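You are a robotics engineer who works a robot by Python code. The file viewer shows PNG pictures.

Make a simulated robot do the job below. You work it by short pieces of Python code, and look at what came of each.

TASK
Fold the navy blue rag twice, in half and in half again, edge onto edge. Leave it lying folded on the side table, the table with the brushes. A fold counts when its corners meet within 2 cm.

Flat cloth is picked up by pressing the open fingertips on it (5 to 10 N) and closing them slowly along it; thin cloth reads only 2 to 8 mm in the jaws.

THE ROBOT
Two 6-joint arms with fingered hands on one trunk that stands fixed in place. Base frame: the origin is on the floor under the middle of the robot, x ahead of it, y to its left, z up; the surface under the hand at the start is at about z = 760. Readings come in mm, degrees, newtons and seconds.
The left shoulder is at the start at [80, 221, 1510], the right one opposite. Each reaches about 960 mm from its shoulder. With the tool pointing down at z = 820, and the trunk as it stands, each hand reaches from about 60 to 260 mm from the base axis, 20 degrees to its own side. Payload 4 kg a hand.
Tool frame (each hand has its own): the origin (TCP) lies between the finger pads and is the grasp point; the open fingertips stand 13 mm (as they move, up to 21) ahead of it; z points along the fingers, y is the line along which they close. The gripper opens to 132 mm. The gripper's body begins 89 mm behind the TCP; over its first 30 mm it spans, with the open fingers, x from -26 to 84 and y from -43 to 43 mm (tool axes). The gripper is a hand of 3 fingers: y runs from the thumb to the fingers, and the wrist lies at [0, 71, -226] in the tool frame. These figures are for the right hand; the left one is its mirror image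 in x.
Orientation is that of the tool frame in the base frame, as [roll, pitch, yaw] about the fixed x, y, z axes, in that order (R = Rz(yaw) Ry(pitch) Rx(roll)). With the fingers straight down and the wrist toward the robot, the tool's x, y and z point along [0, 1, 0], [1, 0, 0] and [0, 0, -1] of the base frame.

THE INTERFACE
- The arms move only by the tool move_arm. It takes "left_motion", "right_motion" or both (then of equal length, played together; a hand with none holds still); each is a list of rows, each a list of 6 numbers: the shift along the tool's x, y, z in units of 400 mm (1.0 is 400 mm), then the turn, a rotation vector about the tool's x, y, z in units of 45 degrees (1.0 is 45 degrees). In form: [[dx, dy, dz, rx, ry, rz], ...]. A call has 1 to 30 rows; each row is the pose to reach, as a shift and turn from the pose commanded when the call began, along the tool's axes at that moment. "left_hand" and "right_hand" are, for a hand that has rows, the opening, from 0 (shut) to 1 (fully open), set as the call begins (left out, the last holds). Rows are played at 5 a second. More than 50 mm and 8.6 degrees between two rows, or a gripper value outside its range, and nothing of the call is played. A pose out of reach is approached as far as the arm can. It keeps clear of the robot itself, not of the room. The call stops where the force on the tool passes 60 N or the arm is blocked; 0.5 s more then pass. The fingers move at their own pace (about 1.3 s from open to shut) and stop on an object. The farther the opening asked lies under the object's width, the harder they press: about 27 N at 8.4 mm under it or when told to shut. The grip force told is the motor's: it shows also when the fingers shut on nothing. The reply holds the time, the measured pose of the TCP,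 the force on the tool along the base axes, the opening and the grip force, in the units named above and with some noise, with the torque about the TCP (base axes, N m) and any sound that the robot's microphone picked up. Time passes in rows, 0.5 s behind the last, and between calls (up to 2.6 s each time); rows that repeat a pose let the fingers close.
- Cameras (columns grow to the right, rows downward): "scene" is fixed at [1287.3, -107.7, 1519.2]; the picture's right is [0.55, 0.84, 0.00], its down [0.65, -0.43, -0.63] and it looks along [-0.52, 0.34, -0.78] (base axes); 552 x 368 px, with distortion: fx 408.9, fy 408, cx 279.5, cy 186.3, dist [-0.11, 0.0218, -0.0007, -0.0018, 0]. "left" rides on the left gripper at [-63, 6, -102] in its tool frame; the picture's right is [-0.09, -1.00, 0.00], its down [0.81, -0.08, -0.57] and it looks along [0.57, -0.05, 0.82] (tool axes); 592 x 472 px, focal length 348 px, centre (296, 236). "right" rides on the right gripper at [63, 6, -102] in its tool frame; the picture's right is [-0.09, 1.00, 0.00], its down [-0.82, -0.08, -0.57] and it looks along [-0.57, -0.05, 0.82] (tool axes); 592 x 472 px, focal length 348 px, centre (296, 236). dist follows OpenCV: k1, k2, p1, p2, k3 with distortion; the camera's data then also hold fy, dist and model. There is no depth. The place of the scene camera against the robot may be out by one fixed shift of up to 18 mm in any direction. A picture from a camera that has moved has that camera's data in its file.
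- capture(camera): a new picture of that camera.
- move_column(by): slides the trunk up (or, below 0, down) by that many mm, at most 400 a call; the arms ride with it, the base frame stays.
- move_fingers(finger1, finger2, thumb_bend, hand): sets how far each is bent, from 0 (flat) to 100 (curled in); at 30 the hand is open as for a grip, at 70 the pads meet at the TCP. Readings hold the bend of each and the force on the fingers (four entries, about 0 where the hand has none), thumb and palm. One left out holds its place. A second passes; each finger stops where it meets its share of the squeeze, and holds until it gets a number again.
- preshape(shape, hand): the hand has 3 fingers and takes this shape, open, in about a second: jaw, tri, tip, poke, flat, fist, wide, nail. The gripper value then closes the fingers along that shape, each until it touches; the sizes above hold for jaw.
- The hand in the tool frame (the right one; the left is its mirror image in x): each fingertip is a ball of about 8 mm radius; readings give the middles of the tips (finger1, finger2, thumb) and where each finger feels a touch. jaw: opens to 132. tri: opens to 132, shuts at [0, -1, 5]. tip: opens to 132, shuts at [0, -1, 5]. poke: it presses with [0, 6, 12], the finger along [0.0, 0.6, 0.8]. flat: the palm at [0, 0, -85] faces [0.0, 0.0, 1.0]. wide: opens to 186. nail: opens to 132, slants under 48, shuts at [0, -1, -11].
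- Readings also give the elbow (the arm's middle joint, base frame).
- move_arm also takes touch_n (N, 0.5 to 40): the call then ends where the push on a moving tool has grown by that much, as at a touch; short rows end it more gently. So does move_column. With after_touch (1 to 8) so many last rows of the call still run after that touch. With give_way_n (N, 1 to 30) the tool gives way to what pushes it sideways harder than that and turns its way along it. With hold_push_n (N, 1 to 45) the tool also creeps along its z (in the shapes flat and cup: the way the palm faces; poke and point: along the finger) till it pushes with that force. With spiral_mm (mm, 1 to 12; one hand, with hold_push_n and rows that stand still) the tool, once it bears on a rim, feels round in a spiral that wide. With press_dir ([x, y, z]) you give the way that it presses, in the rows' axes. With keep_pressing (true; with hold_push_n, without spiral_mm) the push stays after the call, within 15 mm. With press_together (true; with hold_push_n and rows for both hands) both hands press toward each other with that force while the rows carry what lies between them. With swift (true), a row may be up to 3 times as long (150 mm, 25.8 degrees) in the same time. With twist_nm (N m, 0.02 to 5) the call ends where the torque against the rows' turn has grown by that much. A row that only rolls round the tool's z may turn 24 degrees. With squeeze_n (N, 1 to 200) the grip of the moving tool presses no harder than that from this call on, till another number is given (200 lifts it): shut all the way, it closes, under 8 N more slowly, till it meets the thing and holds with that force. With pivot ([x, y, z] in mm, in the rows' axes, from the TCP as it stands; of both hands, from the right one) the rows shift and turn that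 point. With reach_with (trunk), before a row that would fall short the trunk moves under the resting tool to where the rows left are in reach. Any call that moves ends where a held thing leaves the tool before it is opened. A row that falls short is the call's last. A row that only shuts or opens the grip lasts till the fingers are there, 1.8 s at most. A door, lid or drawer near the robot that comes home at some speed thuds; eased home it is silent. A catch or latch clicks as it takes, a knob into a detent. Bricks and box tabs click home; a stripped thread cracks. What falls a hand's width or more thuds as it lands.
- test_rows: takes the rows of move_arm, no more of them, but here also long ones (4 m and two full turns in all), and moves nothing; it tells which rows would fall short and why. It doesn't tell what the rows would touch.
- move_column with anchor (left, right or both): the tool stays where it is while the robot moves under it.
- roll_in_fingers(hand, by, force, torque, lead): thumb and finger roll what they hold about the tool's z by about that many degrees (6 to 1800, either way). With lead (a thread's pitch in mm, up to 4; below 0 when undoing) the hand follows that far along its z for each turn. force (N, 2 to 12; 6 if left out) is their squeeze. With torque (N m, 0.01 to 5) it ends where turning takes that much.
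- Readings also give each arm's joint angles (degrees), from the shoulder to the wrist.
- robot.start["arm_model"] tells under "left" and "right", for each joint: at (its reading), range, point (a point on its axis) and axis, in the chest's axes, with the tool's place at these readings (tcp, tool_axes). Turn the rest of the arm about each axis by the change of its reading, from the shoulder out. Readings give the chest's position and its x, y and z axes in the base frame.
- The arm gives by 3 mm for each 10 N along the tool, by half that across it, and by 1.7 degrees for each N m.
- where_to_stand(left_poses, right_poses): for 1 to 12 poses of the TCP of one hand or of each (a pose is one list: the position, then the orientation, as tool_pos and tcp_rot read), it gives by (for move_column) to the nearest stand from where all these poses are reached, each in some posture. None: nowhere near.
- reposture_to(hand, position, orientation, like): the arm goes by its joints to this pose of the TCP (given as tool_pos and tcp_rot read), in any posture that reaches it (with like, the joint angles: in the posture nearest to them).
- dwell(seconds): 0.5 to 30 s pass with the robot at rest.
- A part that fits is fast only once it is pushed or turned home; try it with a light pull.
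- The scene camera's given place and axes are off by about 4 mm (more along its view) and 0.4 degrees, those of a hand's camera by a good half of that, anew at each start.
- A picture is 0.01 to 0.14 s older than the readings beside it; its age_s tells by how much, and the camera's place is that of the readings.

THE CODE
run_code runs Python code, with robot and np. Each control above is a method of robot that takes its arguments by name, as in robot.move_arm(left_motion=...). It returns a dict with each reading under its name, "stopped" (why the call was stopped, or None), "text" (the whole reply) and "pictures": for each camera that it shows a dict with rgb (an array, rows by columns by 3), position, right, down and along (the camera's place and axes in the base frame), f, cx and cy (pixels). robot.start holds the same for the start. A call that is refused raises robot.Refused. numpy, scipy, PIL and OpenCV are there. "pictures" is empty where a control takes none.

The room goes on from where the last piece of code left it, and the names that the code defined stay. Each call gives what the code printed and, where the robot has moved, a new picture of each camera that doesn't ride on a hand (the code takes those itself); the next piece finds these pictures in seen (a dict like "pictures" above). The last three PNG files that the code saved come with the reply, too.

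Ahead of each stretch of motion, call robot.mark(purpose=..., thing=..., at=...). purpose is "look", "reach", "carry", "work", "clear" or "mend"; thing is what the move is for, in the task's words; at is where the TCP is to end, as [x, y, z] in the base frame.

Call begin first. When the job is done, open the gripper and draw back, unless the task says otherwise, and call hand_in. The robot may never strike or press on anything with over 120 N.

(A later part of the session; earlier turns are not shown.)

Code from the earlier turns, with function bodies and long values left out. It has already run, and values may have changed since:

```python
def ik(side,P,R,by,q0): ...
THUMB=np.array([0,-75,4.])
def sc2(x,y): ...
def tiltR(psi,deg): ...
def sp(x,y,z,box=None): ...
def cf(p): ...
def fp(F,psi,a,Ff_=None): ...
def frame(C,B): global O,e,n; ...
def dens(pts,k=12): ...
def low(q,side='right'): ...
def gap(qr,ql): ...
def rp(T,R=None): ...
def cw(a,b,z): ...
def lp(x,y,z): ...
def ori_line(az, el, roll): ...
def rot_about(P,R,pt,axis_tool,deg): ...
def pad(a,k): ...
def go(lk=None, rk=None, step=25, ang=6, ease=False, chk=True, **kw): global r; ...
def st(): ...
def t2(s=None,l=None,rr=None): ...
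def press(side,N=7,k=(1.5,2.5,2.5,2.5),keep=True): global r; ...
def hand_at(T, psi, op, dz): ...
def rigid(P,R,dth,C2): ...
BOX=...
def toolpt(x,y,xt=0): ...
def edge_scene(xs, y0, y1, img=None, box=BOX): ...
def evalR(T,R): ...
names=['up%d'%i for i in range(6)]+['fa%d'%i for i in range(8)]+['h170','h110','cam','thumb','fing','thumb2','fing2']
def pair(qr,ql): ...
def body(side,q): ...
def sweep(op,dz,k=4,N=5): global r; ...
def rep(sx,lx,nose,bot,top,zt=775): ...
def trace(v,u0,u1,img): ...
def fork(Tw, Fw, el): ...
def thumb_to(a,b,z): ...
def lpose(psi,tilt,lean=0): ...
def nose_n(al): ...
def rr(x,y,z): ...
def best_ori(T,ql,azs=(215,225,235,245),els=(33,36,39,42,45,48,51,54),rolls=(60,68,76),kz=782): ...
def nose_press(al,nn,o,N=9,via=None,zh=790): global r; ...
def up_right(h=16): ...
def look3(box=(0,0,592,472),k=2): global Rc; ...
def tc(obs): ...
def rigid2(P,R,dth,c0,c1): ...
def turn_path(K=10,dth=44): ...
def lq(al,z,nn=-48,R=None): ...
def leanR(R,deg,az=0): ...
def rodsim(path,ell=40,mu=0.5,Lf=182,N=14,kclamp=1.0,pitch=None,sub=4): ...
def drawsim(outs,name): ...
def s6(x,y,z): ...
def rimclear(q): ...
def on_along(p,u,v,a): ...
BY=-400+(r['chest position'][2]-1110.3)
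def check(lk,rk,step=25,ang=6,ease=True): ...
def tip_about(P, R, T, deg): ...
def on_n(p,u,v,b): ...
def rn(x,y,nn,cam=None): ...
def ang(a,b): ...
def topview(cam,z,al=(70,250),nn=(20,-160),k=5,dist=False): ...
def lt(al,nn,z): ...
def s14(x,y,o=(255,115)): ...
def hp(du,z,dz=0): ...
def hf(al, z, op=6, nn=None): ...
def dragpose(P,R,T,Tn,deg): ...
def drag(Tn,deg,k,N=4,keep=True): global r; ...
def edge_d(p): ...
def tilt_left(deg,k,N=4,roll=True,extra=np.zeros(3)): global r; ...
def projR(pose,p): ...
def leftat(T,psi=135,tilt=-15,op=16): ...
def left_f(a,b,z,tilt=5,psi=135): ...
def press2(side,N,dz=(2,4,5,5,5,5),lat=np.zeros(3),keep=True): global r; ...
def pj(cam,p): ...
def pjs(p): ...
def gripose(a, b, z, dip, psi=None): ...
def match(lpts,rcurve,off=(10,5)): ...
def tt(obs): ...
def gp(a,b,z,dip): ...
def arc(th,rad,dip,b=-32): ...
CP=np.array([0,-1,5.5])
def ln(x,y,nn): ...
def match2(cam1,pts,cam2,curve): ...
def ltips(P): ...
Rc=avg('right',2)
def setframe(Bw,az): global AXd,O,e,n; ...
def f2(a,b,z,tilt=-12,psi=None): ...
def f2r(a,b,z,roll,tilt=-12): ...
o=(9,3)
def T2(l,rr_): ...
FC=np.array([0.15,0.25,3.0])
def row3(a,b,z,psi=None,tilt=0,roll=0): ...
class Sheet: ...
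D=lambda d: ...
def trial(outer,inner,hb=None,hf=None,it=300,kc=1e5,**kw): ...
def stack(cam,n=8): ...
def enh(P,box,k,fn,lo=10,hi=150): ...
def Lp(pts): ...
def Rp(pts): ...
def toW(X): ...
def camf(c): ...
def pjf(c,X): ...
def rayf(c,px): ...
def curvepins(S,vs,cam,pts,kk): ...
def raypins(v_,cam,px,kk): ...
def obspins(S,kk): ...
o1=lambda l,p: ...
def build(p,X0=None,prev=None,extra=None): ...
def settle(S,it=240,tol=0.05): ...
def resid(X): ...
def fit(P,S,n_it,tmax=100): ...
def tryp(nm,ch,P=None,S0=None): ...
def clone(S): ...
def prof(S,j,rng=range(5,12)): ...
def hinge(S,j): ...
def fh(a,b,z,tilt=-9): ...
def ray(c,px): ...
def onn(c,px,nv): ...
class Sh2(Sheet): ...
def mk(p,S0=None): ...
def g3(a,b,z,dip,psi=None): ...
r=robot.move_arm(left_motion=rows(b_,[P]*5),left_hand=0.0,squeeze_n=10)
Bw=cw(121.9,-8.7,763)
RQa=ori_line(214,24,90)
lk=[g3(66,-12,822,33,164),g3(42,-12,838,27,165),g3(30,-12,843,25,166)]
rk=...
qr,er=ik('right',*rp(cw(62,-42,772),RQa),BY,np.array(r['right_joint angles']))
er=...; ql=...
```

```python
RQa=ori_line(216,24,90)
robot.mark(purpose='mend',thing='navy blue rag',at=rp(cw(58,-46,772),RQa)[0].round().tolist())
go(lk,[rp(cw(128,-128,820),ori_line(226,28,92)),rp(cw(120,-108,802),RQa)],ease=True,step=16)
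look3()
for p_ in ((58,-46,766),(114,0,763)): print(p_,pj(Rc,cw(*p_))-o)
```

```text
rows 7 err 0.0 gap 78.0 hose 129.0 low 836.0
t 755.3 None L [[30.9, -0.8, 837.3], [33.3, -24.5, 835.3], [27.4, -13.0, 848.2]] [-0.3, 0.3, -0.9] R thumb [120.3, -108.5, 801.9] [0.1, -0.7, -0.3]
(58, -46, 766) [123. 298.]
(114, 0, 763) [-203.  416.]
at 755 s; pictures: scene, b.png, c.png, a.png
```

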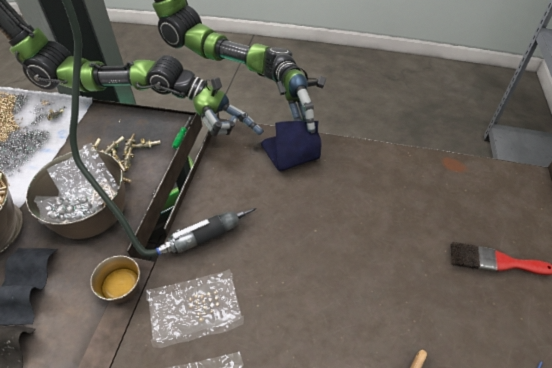

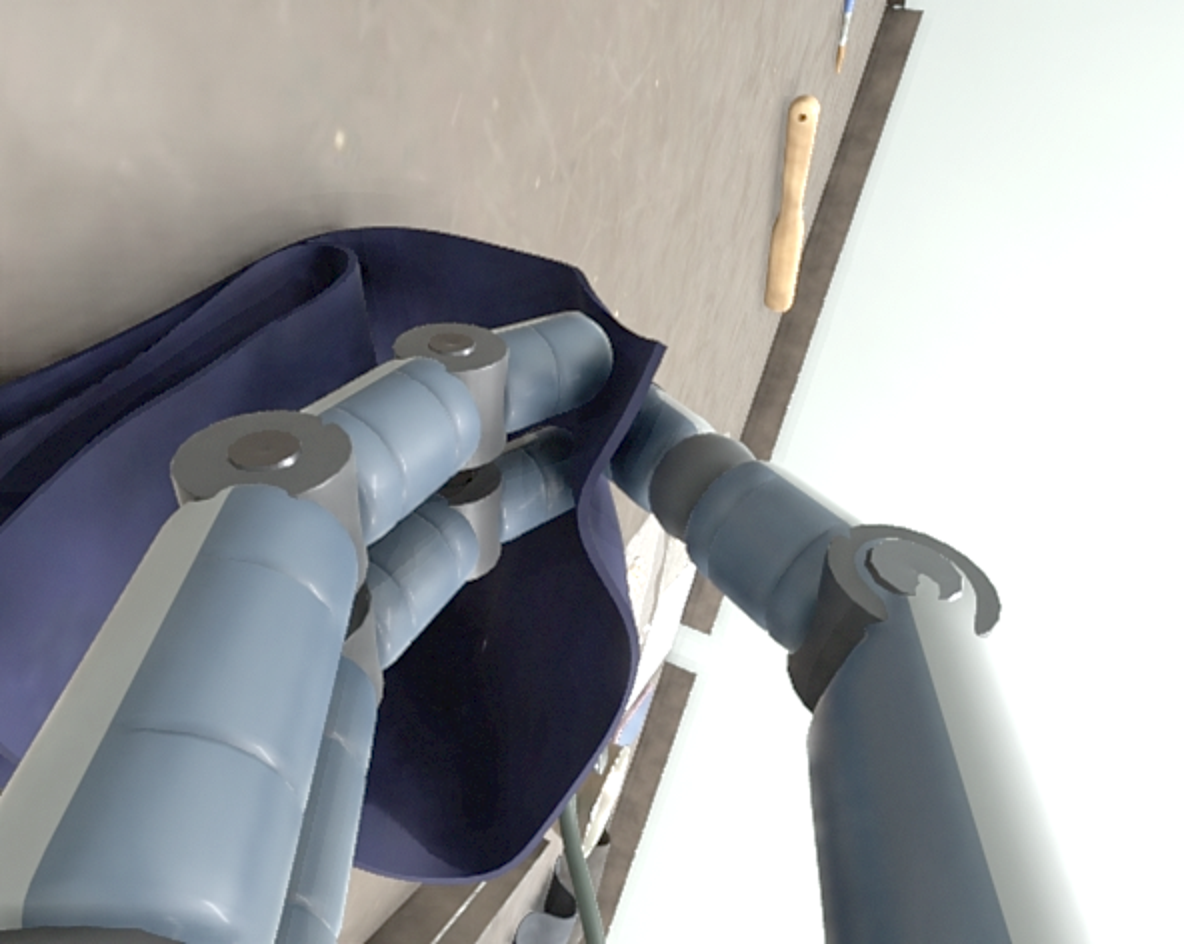

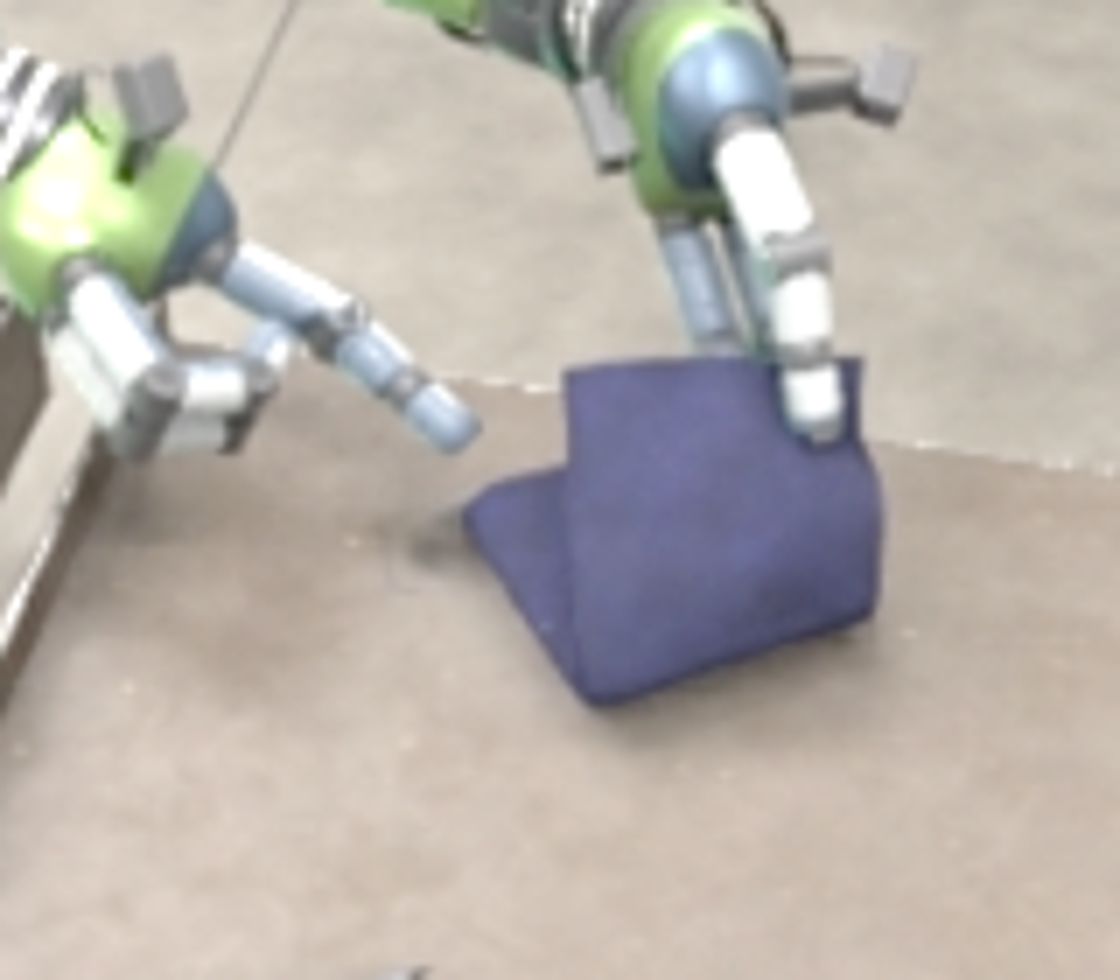

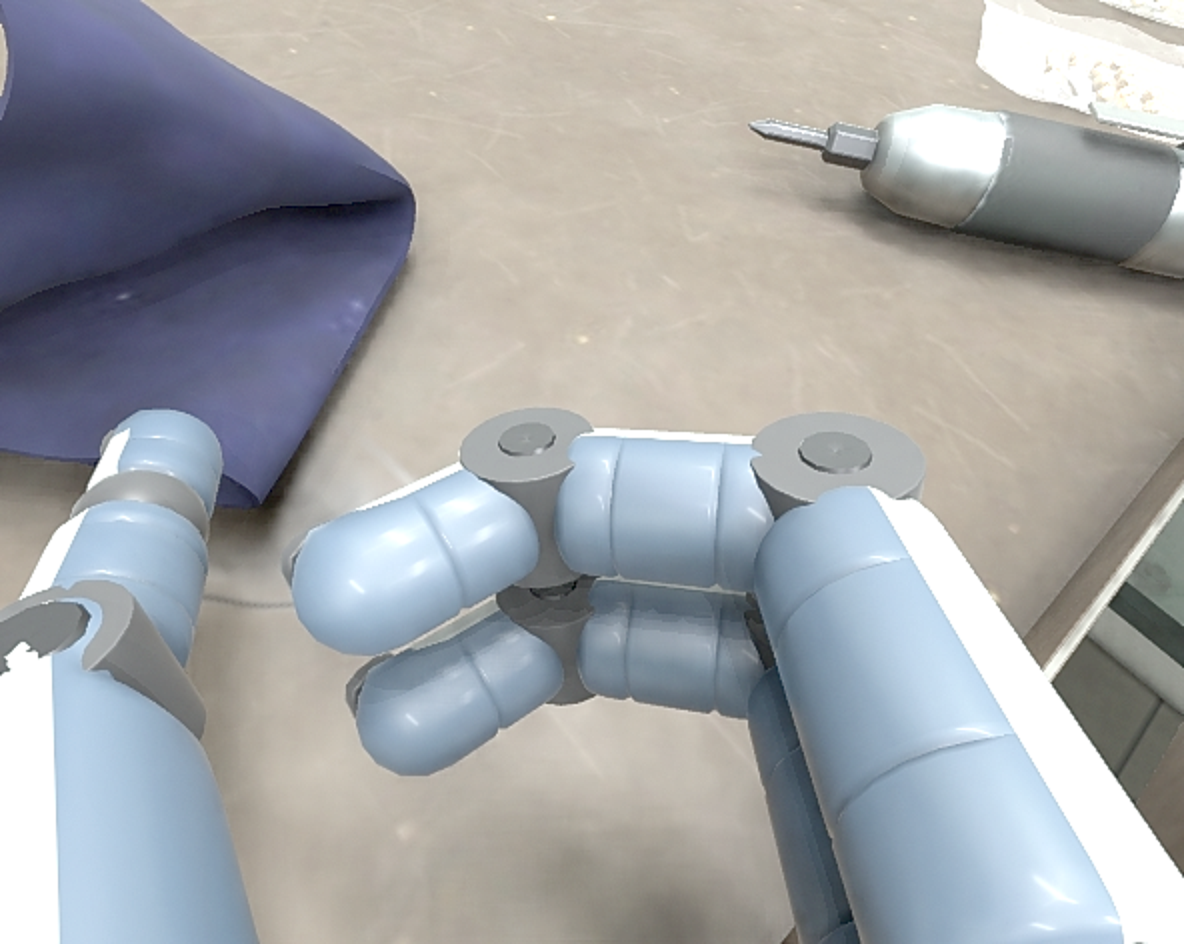

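```python
import inspect
st(); look3()
print(BOX)
```

```text
t 755.3 None L [[30.9, -0.8, 837.3], [33.3, -24.5, 835.3], [27.4, -13.0, 848.2]] [-0.3, 0.3, -0.9] R thumb [120.3, -108.5, 801.9] [0.1, -0.7, -0.3]
(195, 70, 355, 210)
at 755 s; pictures: b.png, c.png, a.png
```

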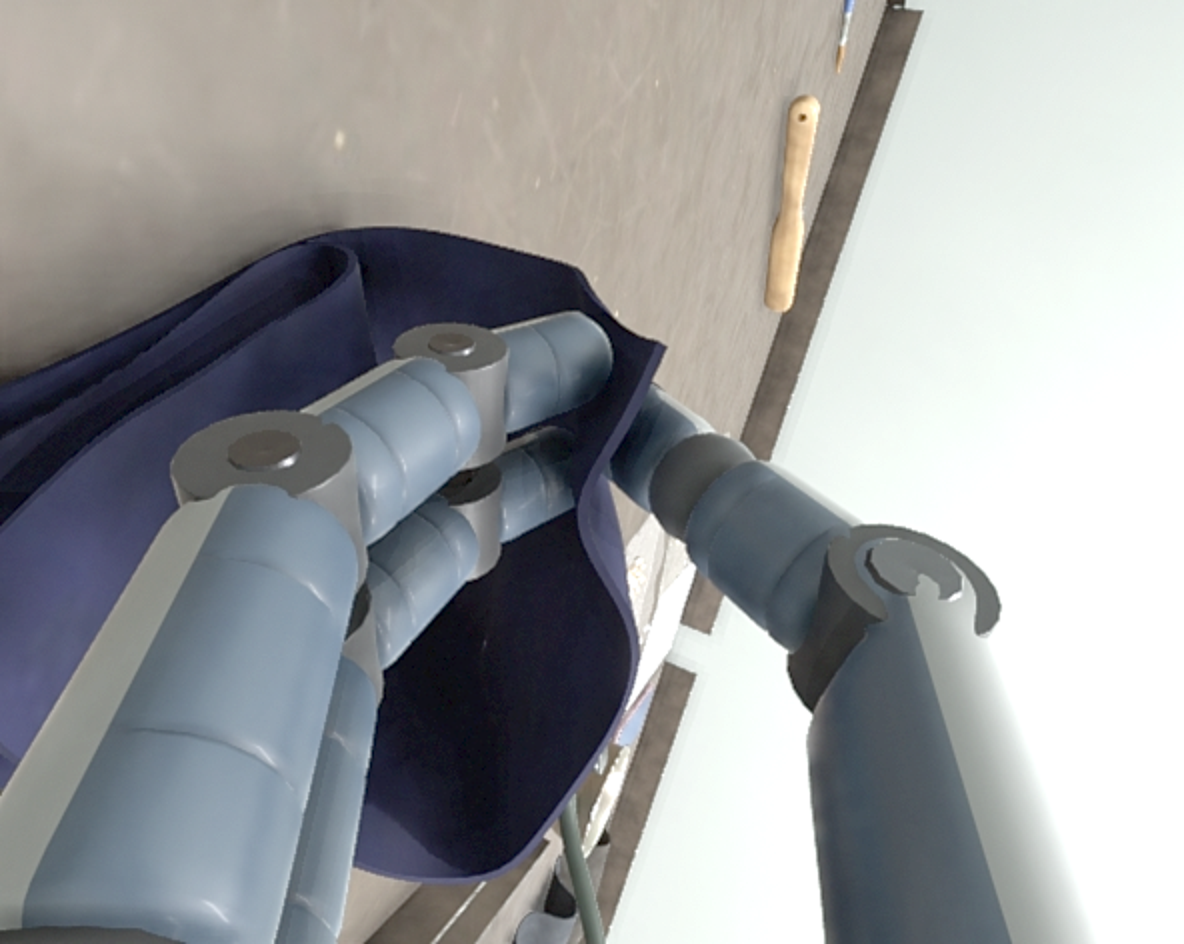

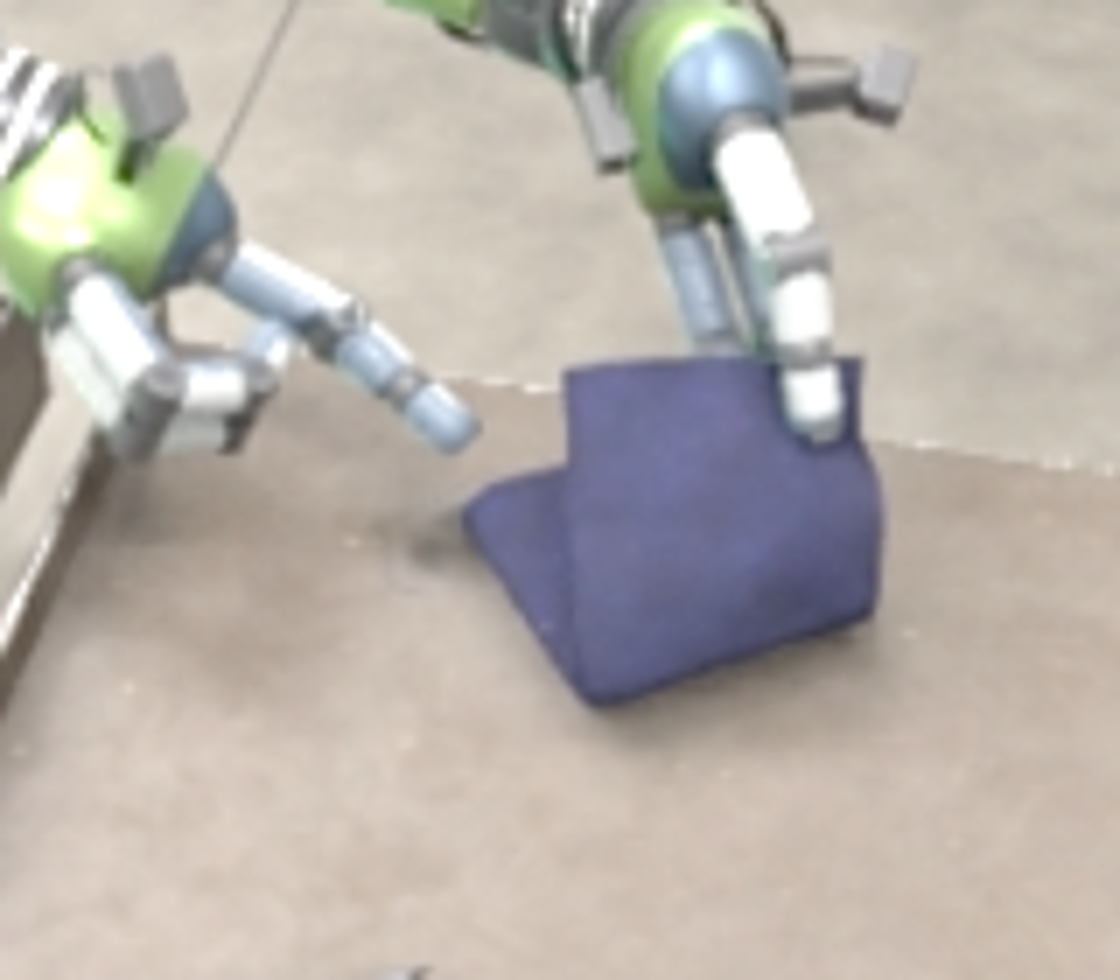

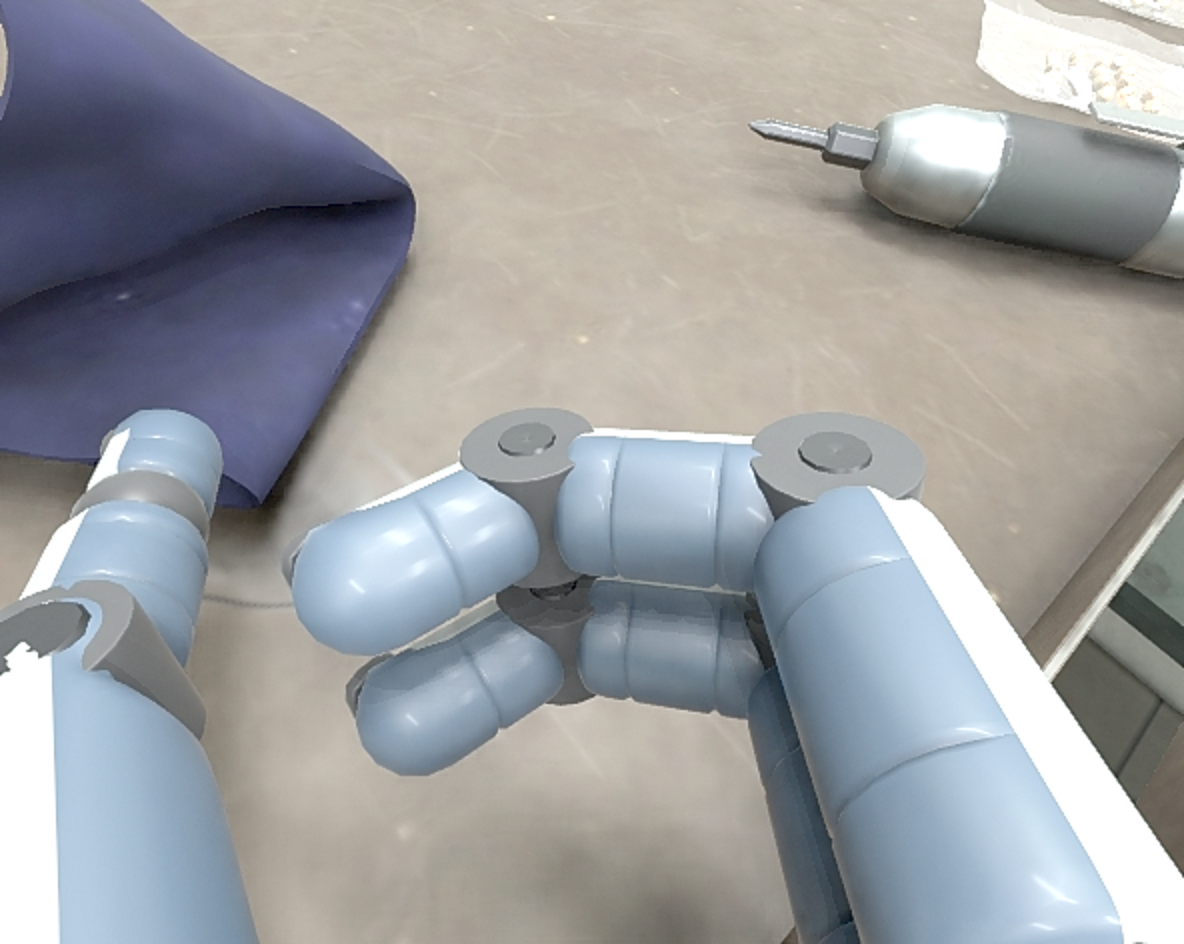

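```python
print('NL',rr(262,503,764),'junction',rr(414,205,768))
print('scene NL',cf(sp(465,515,764)),'junction',cf(sp(597,705,765)), 'nose',cf(sp(872,612,765)))
rk=[rp(cw(88,-70,789),RQa),rp(cw(58,-46,781),RQa)]
_=check(None,rk,step=15)
```

```text
NL [ 106.9 -106.8  764. ] junction [  -9.5 -102.1  768. ]
scene NL [ 112.3 -107.   764. ] junction [   5.8 -104.1  765. ] nose [  3.5   4.6 765. ]
[35.0, -12.0, 844.0] [118.0, -105.0, 801.0] 0.0 0.0 (74, 'thumb') low 842 rim 33 hose 219 kn 812
[35.0, -12.0, 844.0] [113.0, -98.0, 798.0] 0.0 0.0 (66, 'thumb') low 846 rim 35 hose 220 kn 809
[35.0, -12.0, 844.0] [105.0, -88.0, 795.0] 0.0 0.0 (57, 'thumb') low 853 rim 39 hose 220 kn 806
[35.0, -12.0, 844.0] [97.0, -79.0, 792.0] 0.0 0.0 (49, 'thumb') low 860 rim 45 hose 219 kn 802
[35.0, -12.0, 844.0] [88.0, -70.0, 789.0] 0.0 0.0 (42, 'thumb') low 865 rim 44 hose 219 kn 800
[35.0, -12.0, 844.0] [79.0, -62.0, 786.0] 0.0 0.0 (38, 'thumb') low 871 rim 44 hose 215 kn 797
[35.0, -12.0, 844.0] [69.0, -54.0, 784.0] 0.0 0.0 (35, 'thumb') low 878 rim 46 hose 212 kn 794
[35.0, -12.0, 844.0] [62.0, -48.0, 782.0] 0.0 0.0 (35, 'thumb') low 884 rim 49 hose 209 kn 792
[35.0, -12.0, 844.0] [58.0, -46.0, 781.0] 0.0 0.0 (33, 'thumb2') low 887 rim 51 hose 207 kn 792
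at 755 s; pictures: none, as the robot has not moved
```

```python
robot.mark(purpose='mend',thing='navy blue rag',at=rk[-1][0].round().tolist())
go(None,rk,step=15,ease=True)
press2('right',8,dz=(4,7,10,10,10))
look3()
```

```text
rows 9 err 0.0 gap 30.0 hose 207.0 low 842.0
t 757.6 None L [[31.5, 0.3, 835.9], [33.9, -23.5, 834.0], [28.1, -12.0, 846.8]] [-0.1, -0.2, -0.1] R thumb [56.3, -45.8, 779.7] [0.0, 0.0, 0.6]
t 758.8 None L [[31.7, -0.1, 836.2], [34.1, -23.9, 834.1], [28.3, -12.3, 847.1]] [-0.9, 0.3, 0.5] R thumb [56.4, -44.4, 772.2] [-1.4, -1.4, 11.1]
at 759 s; pictures: scene, b.png, c.png, a.png
```

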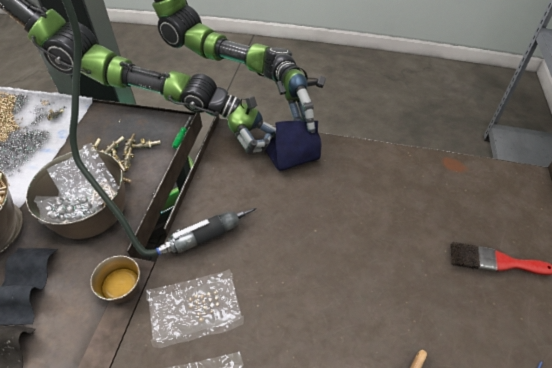

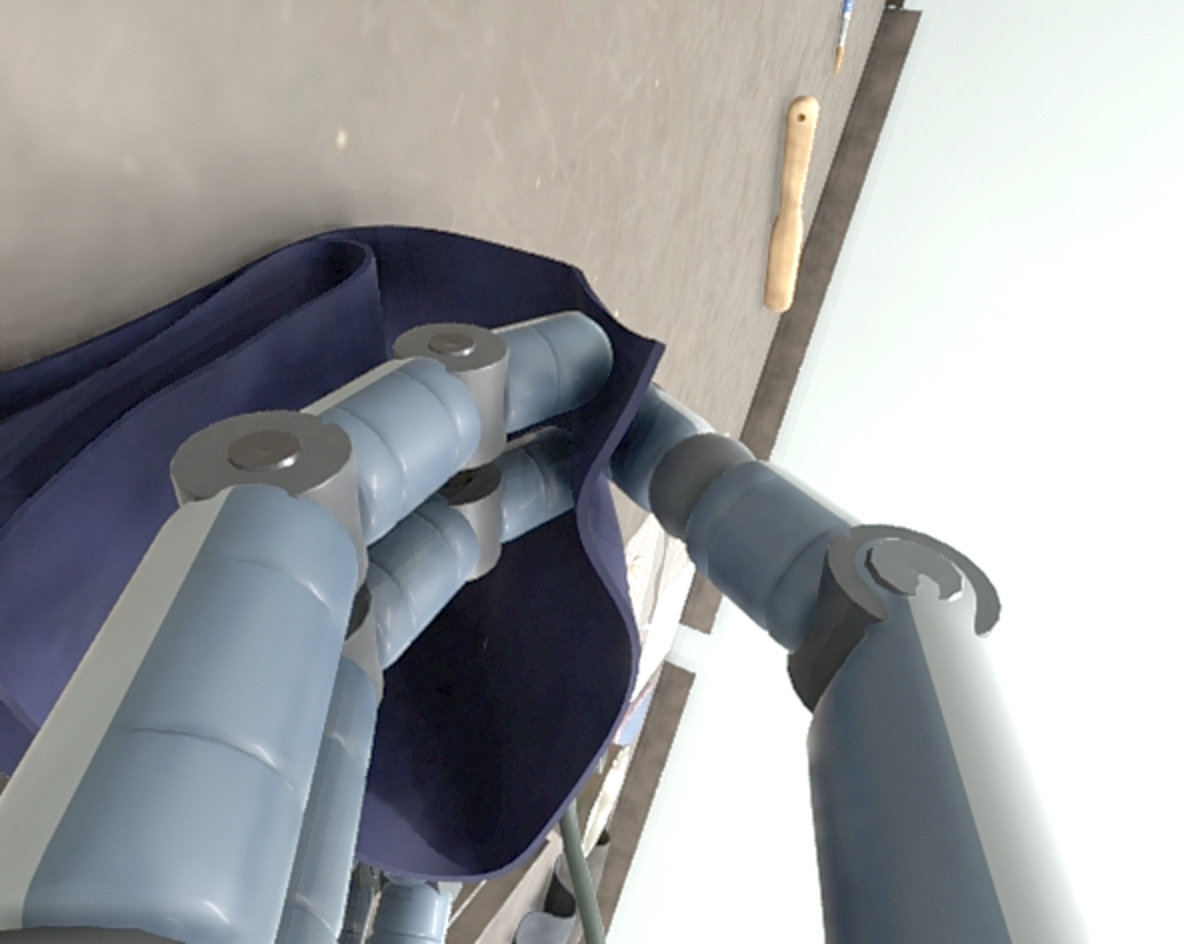

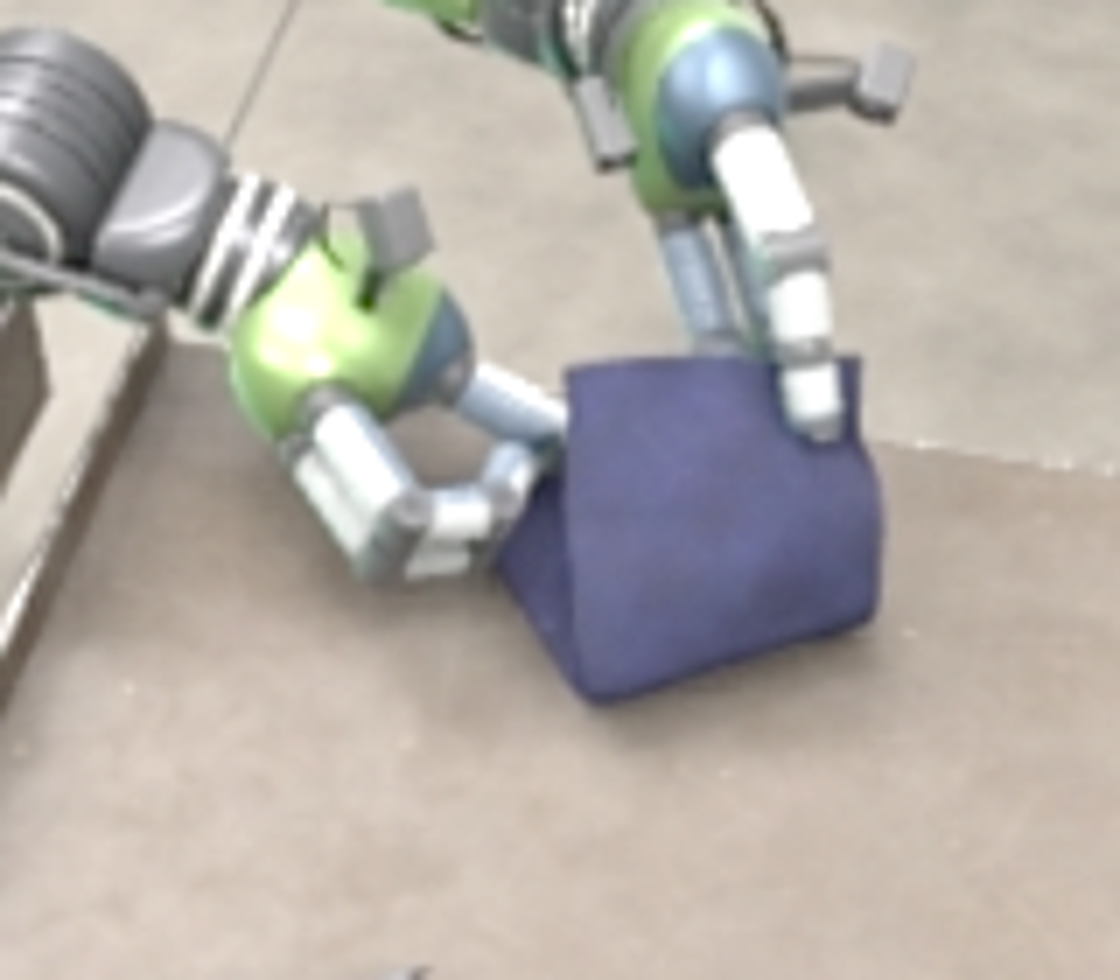

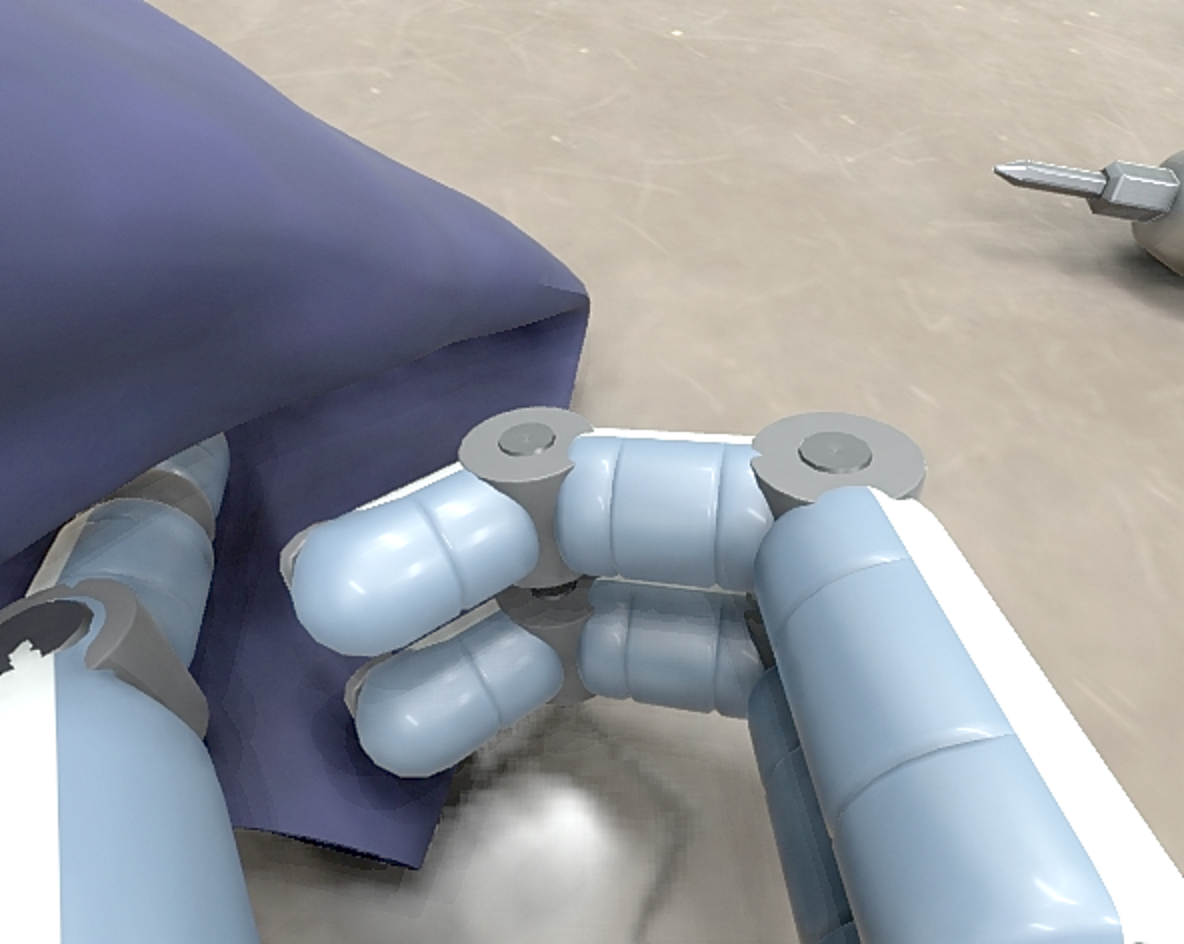

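```python
print('NL',rr(420,868,764))
lk=[g3(60,-17,828,28,170),g3(85,-20,808,36,172),g3(98,-22,795,44,173),g3(98,-21,780,48,173)]
_=check(lk,None,step=12)
print(CP,FC,THUMB)
print(names)
```

```text
NL [ 108.2 -106.3  764. ]
[40.0, -12.0, 842.0] [57.0, -44.0, 772.0] 0.0 0.0 (35, 'thumb2') low 886 rim 38 hose 208 kn 780
[47.0, -14.0, 839.0] [57.0, -44.0, 772.0] 0.0 0.0 (31, 'thumb2') low 886 rim 38 hose 208 kn 780
[56.0, -15.0, 835.0] [57.0, -44.0, 772.0] 0.0 0.0 (28, 'thumb2') low 886 rim 38 hose 208 kn 780
[65.0, -17.0, 830.0] [57.0, -44.0, 772.0] 0.0 0.0 (25, 'thumb') low 886 rim 38 hose 208 kn 780
[74.0, -18.0, 824.0] [57.0, -44.0, 772.0] 0.0 0.0 (22, 'thumb') low 886 rim 38 hose 208 kn 780
[82.0, -19.0, 817.0] [57.0, -44.0, 772.0] 0.0 0.0 (18, 'thumb2') low 886 rim 38 hose 208 kn 780
[90.0, -20.0, 810.0] [57.0, -44.0, 772.0] 0.0 0.0 (14, 'thumb2') low 886 rim 38 hose 208 kn 780
[99.0, -21.0, 804.0] [57.0, -44.0, 772.0] 0.0 0.0 (12, 'thumb2') low 886 rim 38 hose 208 kn 780
[103.0, -22.0, 795.0] [57.0, -44.0, 772.0] 0.0 0.0 (12, 'thumb2') low 886 rim 38 hose 208 kn 780
[103.0, -21.0, 788.0] [57.0, -44.0, 772.0] 0.0 0.0 (14, 'thumb2') low 886 rim 38 hose 208 kn 780
[102.0, -21.0, 783.0] [57.0, -44.0, 772.0] 0.0 0.0 (16, 'thumb2') low 886 rim 38 hose 208 kn 780
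[ 0.  -1.   5.5] [0.15 0.25 3.  ] [  0. -75.   4.]
['up0', 'up1', 'up2', 'up3', 'up4', 'up5', 'fa0', 'fa1', 'fa2', 'fa3', 'fa4', 'fa5', 'fa6', 'fa7', 'h170', 'h110', 'cam', 'thumb', 'fing', 'thumb2', 'fing2']
at 759 s; pictures: none, as the robot has not moved
```

```python
lk=[g3(60,-17,828,28,170),g3(85,-20,808,36,172),g3(97,-21,797,44,173)]
robot.mark(purpose='work',thing='navy blue rag',at=lk[-1][0].round().tolist())
go(lk,None,step=10,ease=True)
look3()
```

```text
rows 11 err 0.0 gap 14.0 hose 210.0 low 884.0
t 761.6 None L [[101.3, -8.4, 794.5], [101.6, -32.3, 792.5], [93.2, -20.2, 803.3]] [0.1, -0.8, -0.4] R thumb [56.6, -44.1, 772.2] [-0.9, -0.5, 7.9]
at 762 s; pictures: scene, b.png, c.png, a.png
```

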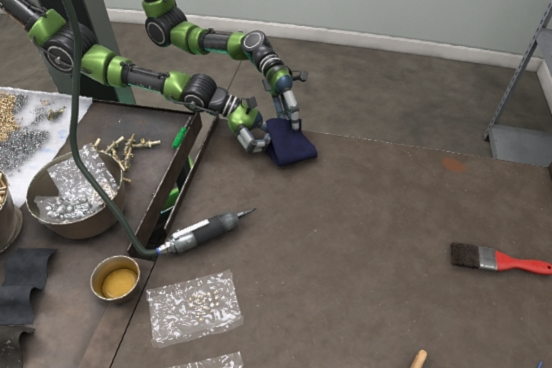

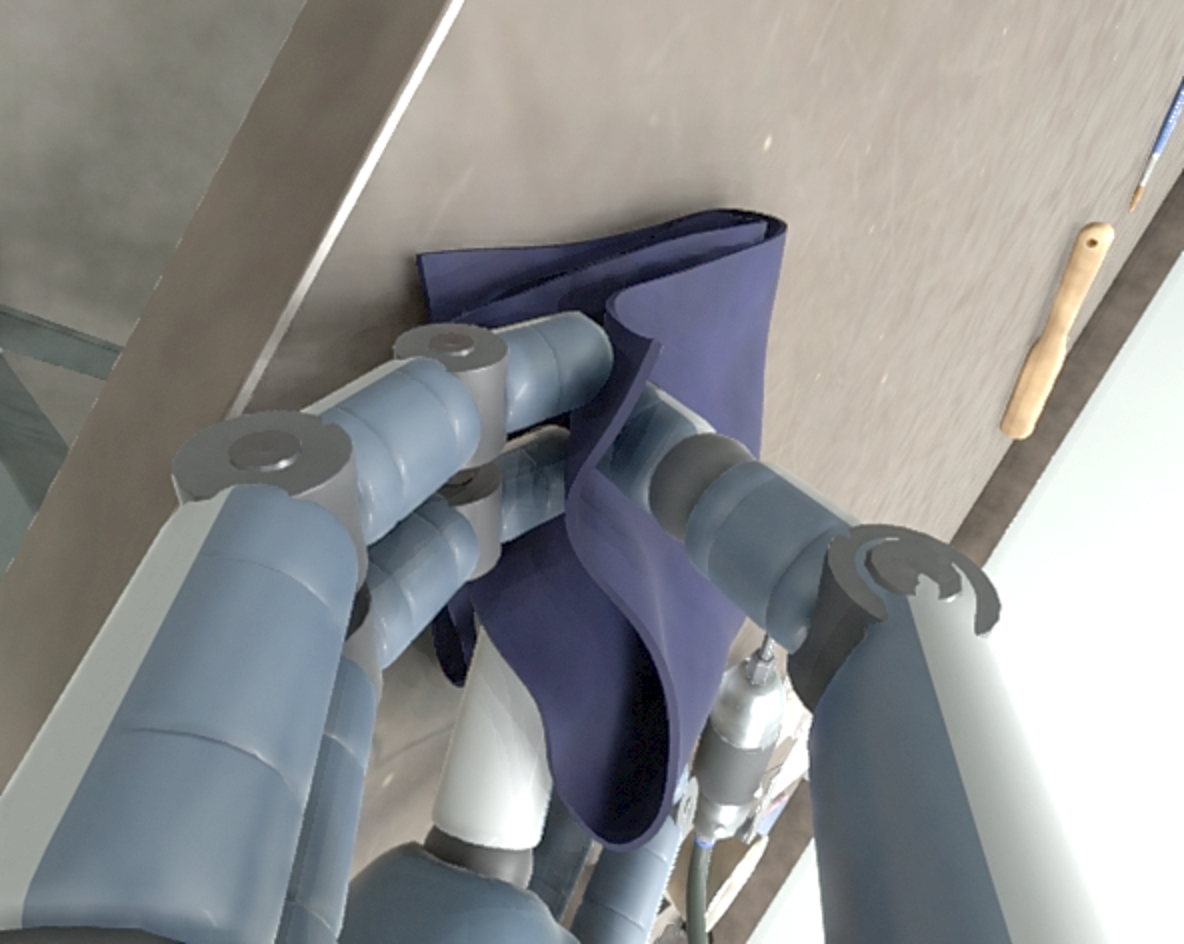

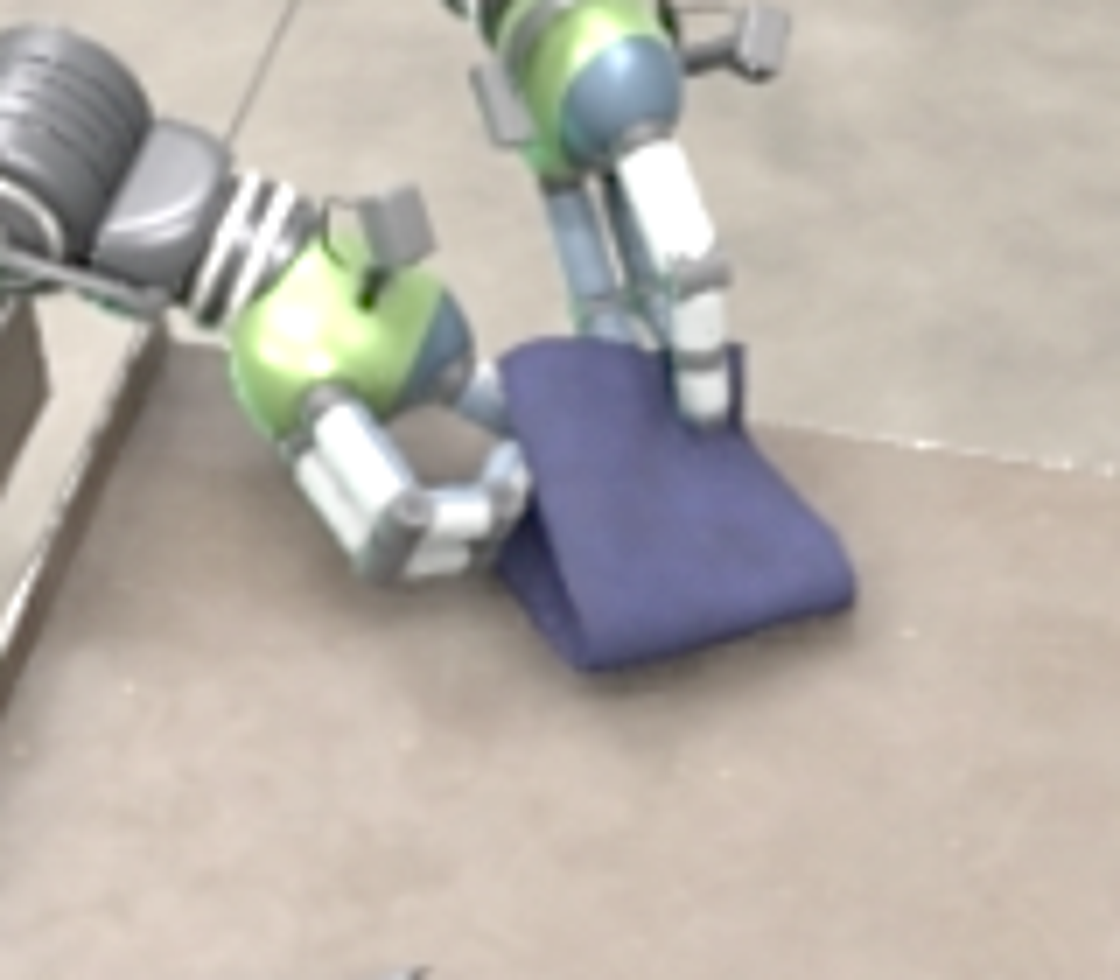

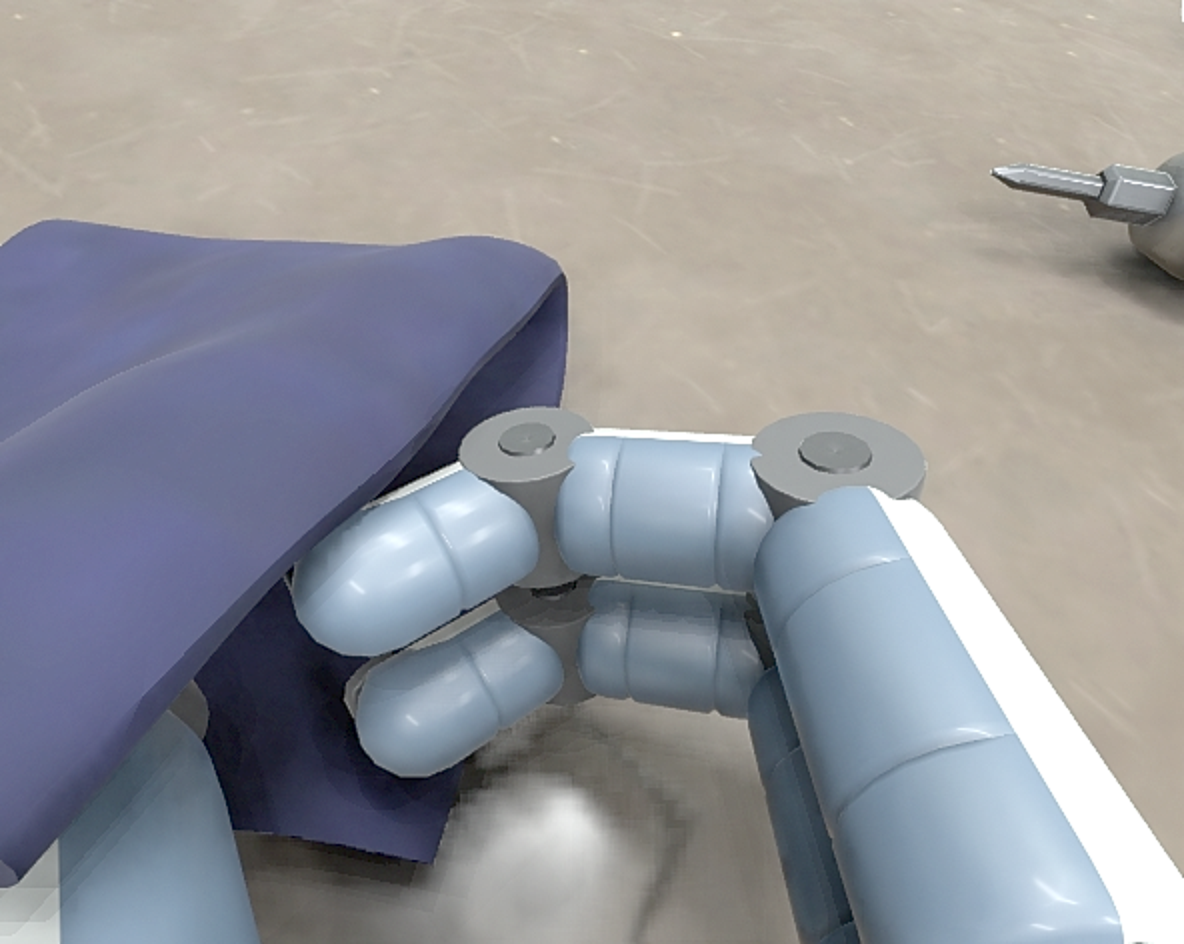

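```python
print('B',lp(419,255,762),lp(419,255,765),'NL',rr(432,863,764), lp(461,686,764))
print('free edge bottom',lp(560,246,762),lp(715,210,762),'nose',lp(785,225,772), t2(s=(856,590),l=(785,225)))
print('C',t2(s=(744,345),l=(658,343)))
print('NR',t2(s=(500,362),l=(625,848)))
print('junction',t2(s=(588,668),rr=(566,280)))
im=stack('left',6) if False else None
```

```text
B [109.1   0.7 762. ] [111.1   1.9 765. ] NL [ 109.6 -106.4  764. ] [ 102.8 -121.7  764. ]
free edge bottom [ 74.2  -2.9 762. ] [ 18.2  -2.  762. ] nose [ -2.4  -5.8 772. ] ([6.2, -2.6, 776.9], 1.0)
C ([103.8, 2.4, 812.8], 0.3)
NR ([115.2, -91.2, 832.6], 1.5)
junction ([6.1, -104.6, 786.3], 3.0)
at 762 s; pictures: none, as the robot has not moved
```

```python
Ls=stack('left',8); enh(Ls,(195,90,405,220),6,'a.png',10,170); enh(Ls,(195,220,395,440),5,'b.png',10,170)
```

```text
at 762 s; pictures: a.png, b.png
```

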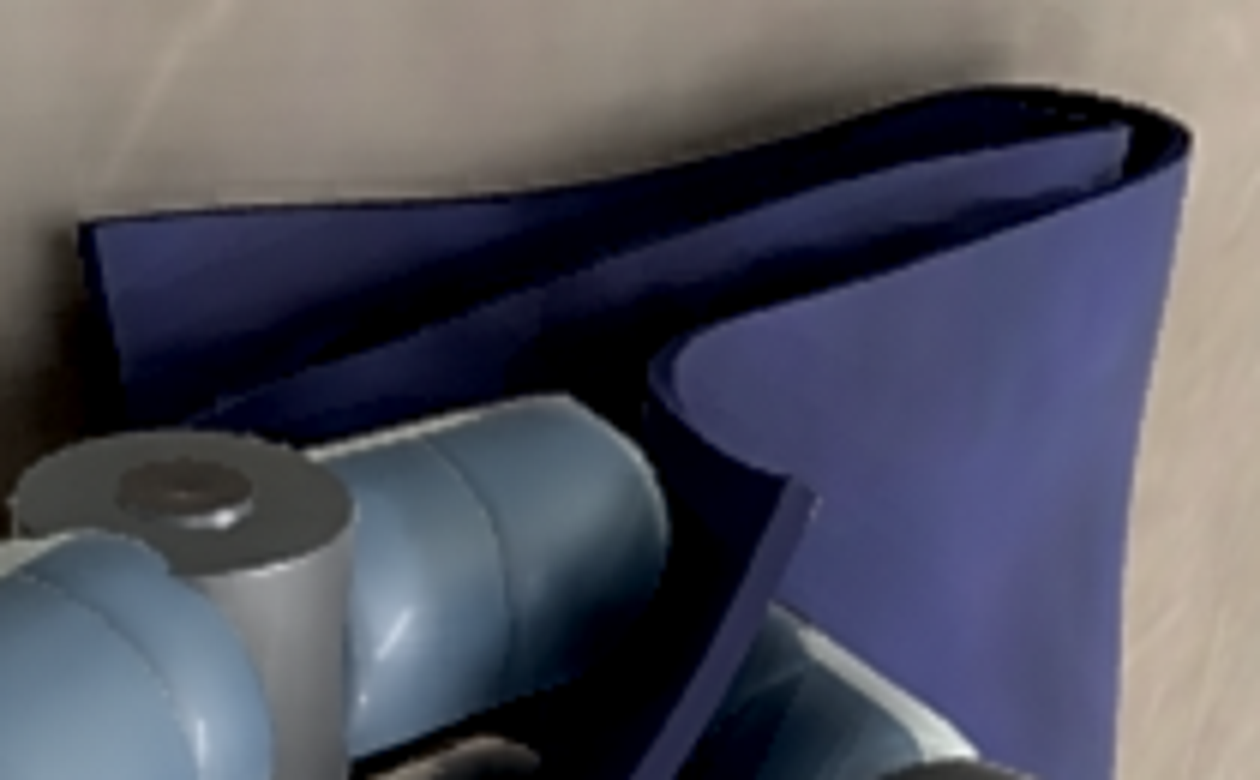

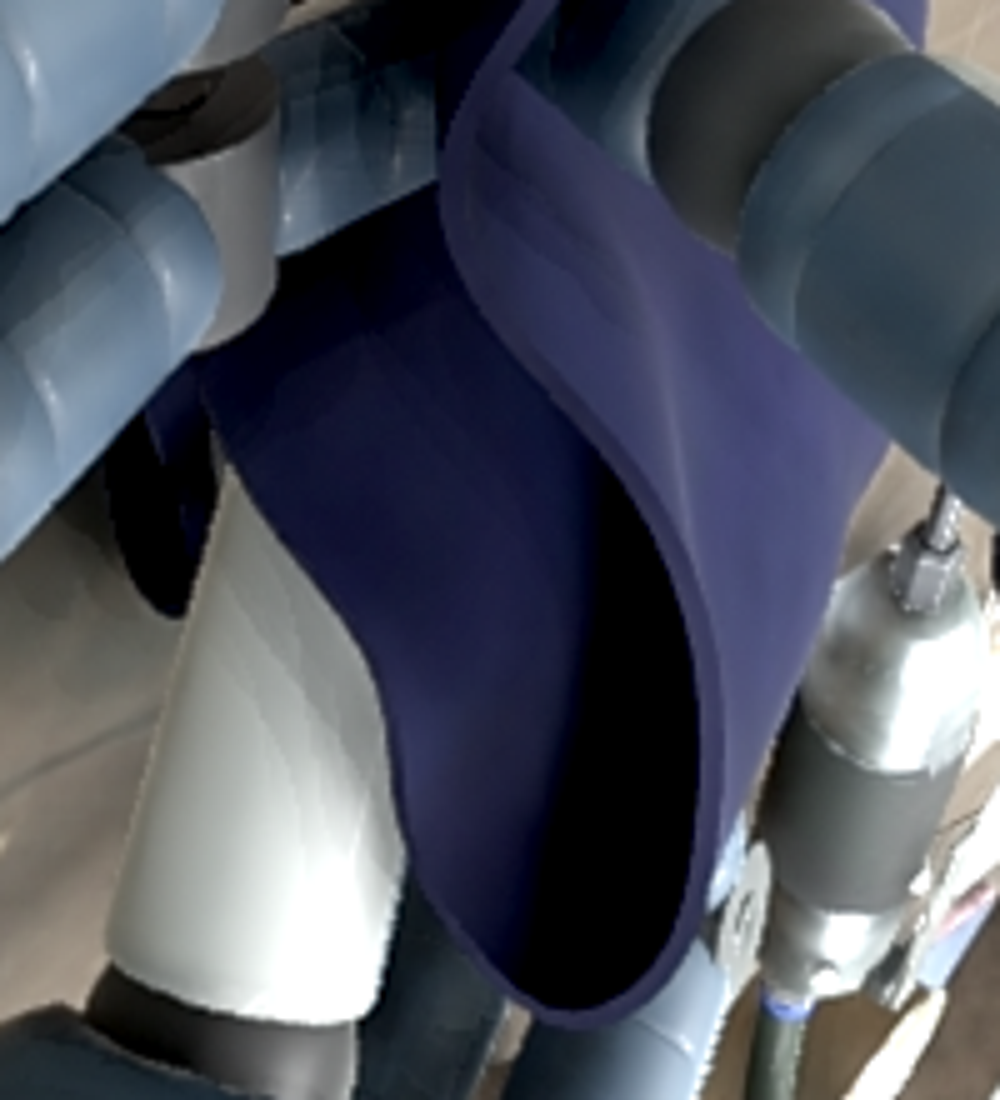

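```python
lk=[g3(97,-21,784,48,173)]
robot.mark(purpose='work',thing='navy blue rag',at=g3(97,-21,779,48,173)[0].round().tolist())
go(lk,None,step=8,ease=False)
press2('left',5,dz=(2,4,5,5,5))
look3()
```

```text
rows 2 err 0.0 gap 15.0 hose 210.0 low 884.0
stopped in row 2 (right hand): the held thing left the tool; the commanded pose is now the measured one
t 763.5 None L [[101.5, -8.5, 779.5], [101.8, -32.4, 777.5], [92.8, -20.2, 787.7]] [0.3, 0.1, -0.2] R thumb [56.6, -44.1, 772.2] [0.2, -0.4, 8.8]
t 764.8 None L [[101.5, -9.6, 773.1], [100.4, -33.5, 773.2], [92.8, -21.3, 781.4]] [0.4, -0.3, 5.2] R thumb [56.6, -44.2, 772.2] [-1.3, -1.1, 8.0]
at 765 s; pictures: scene, b.png, c.png, a.png
```

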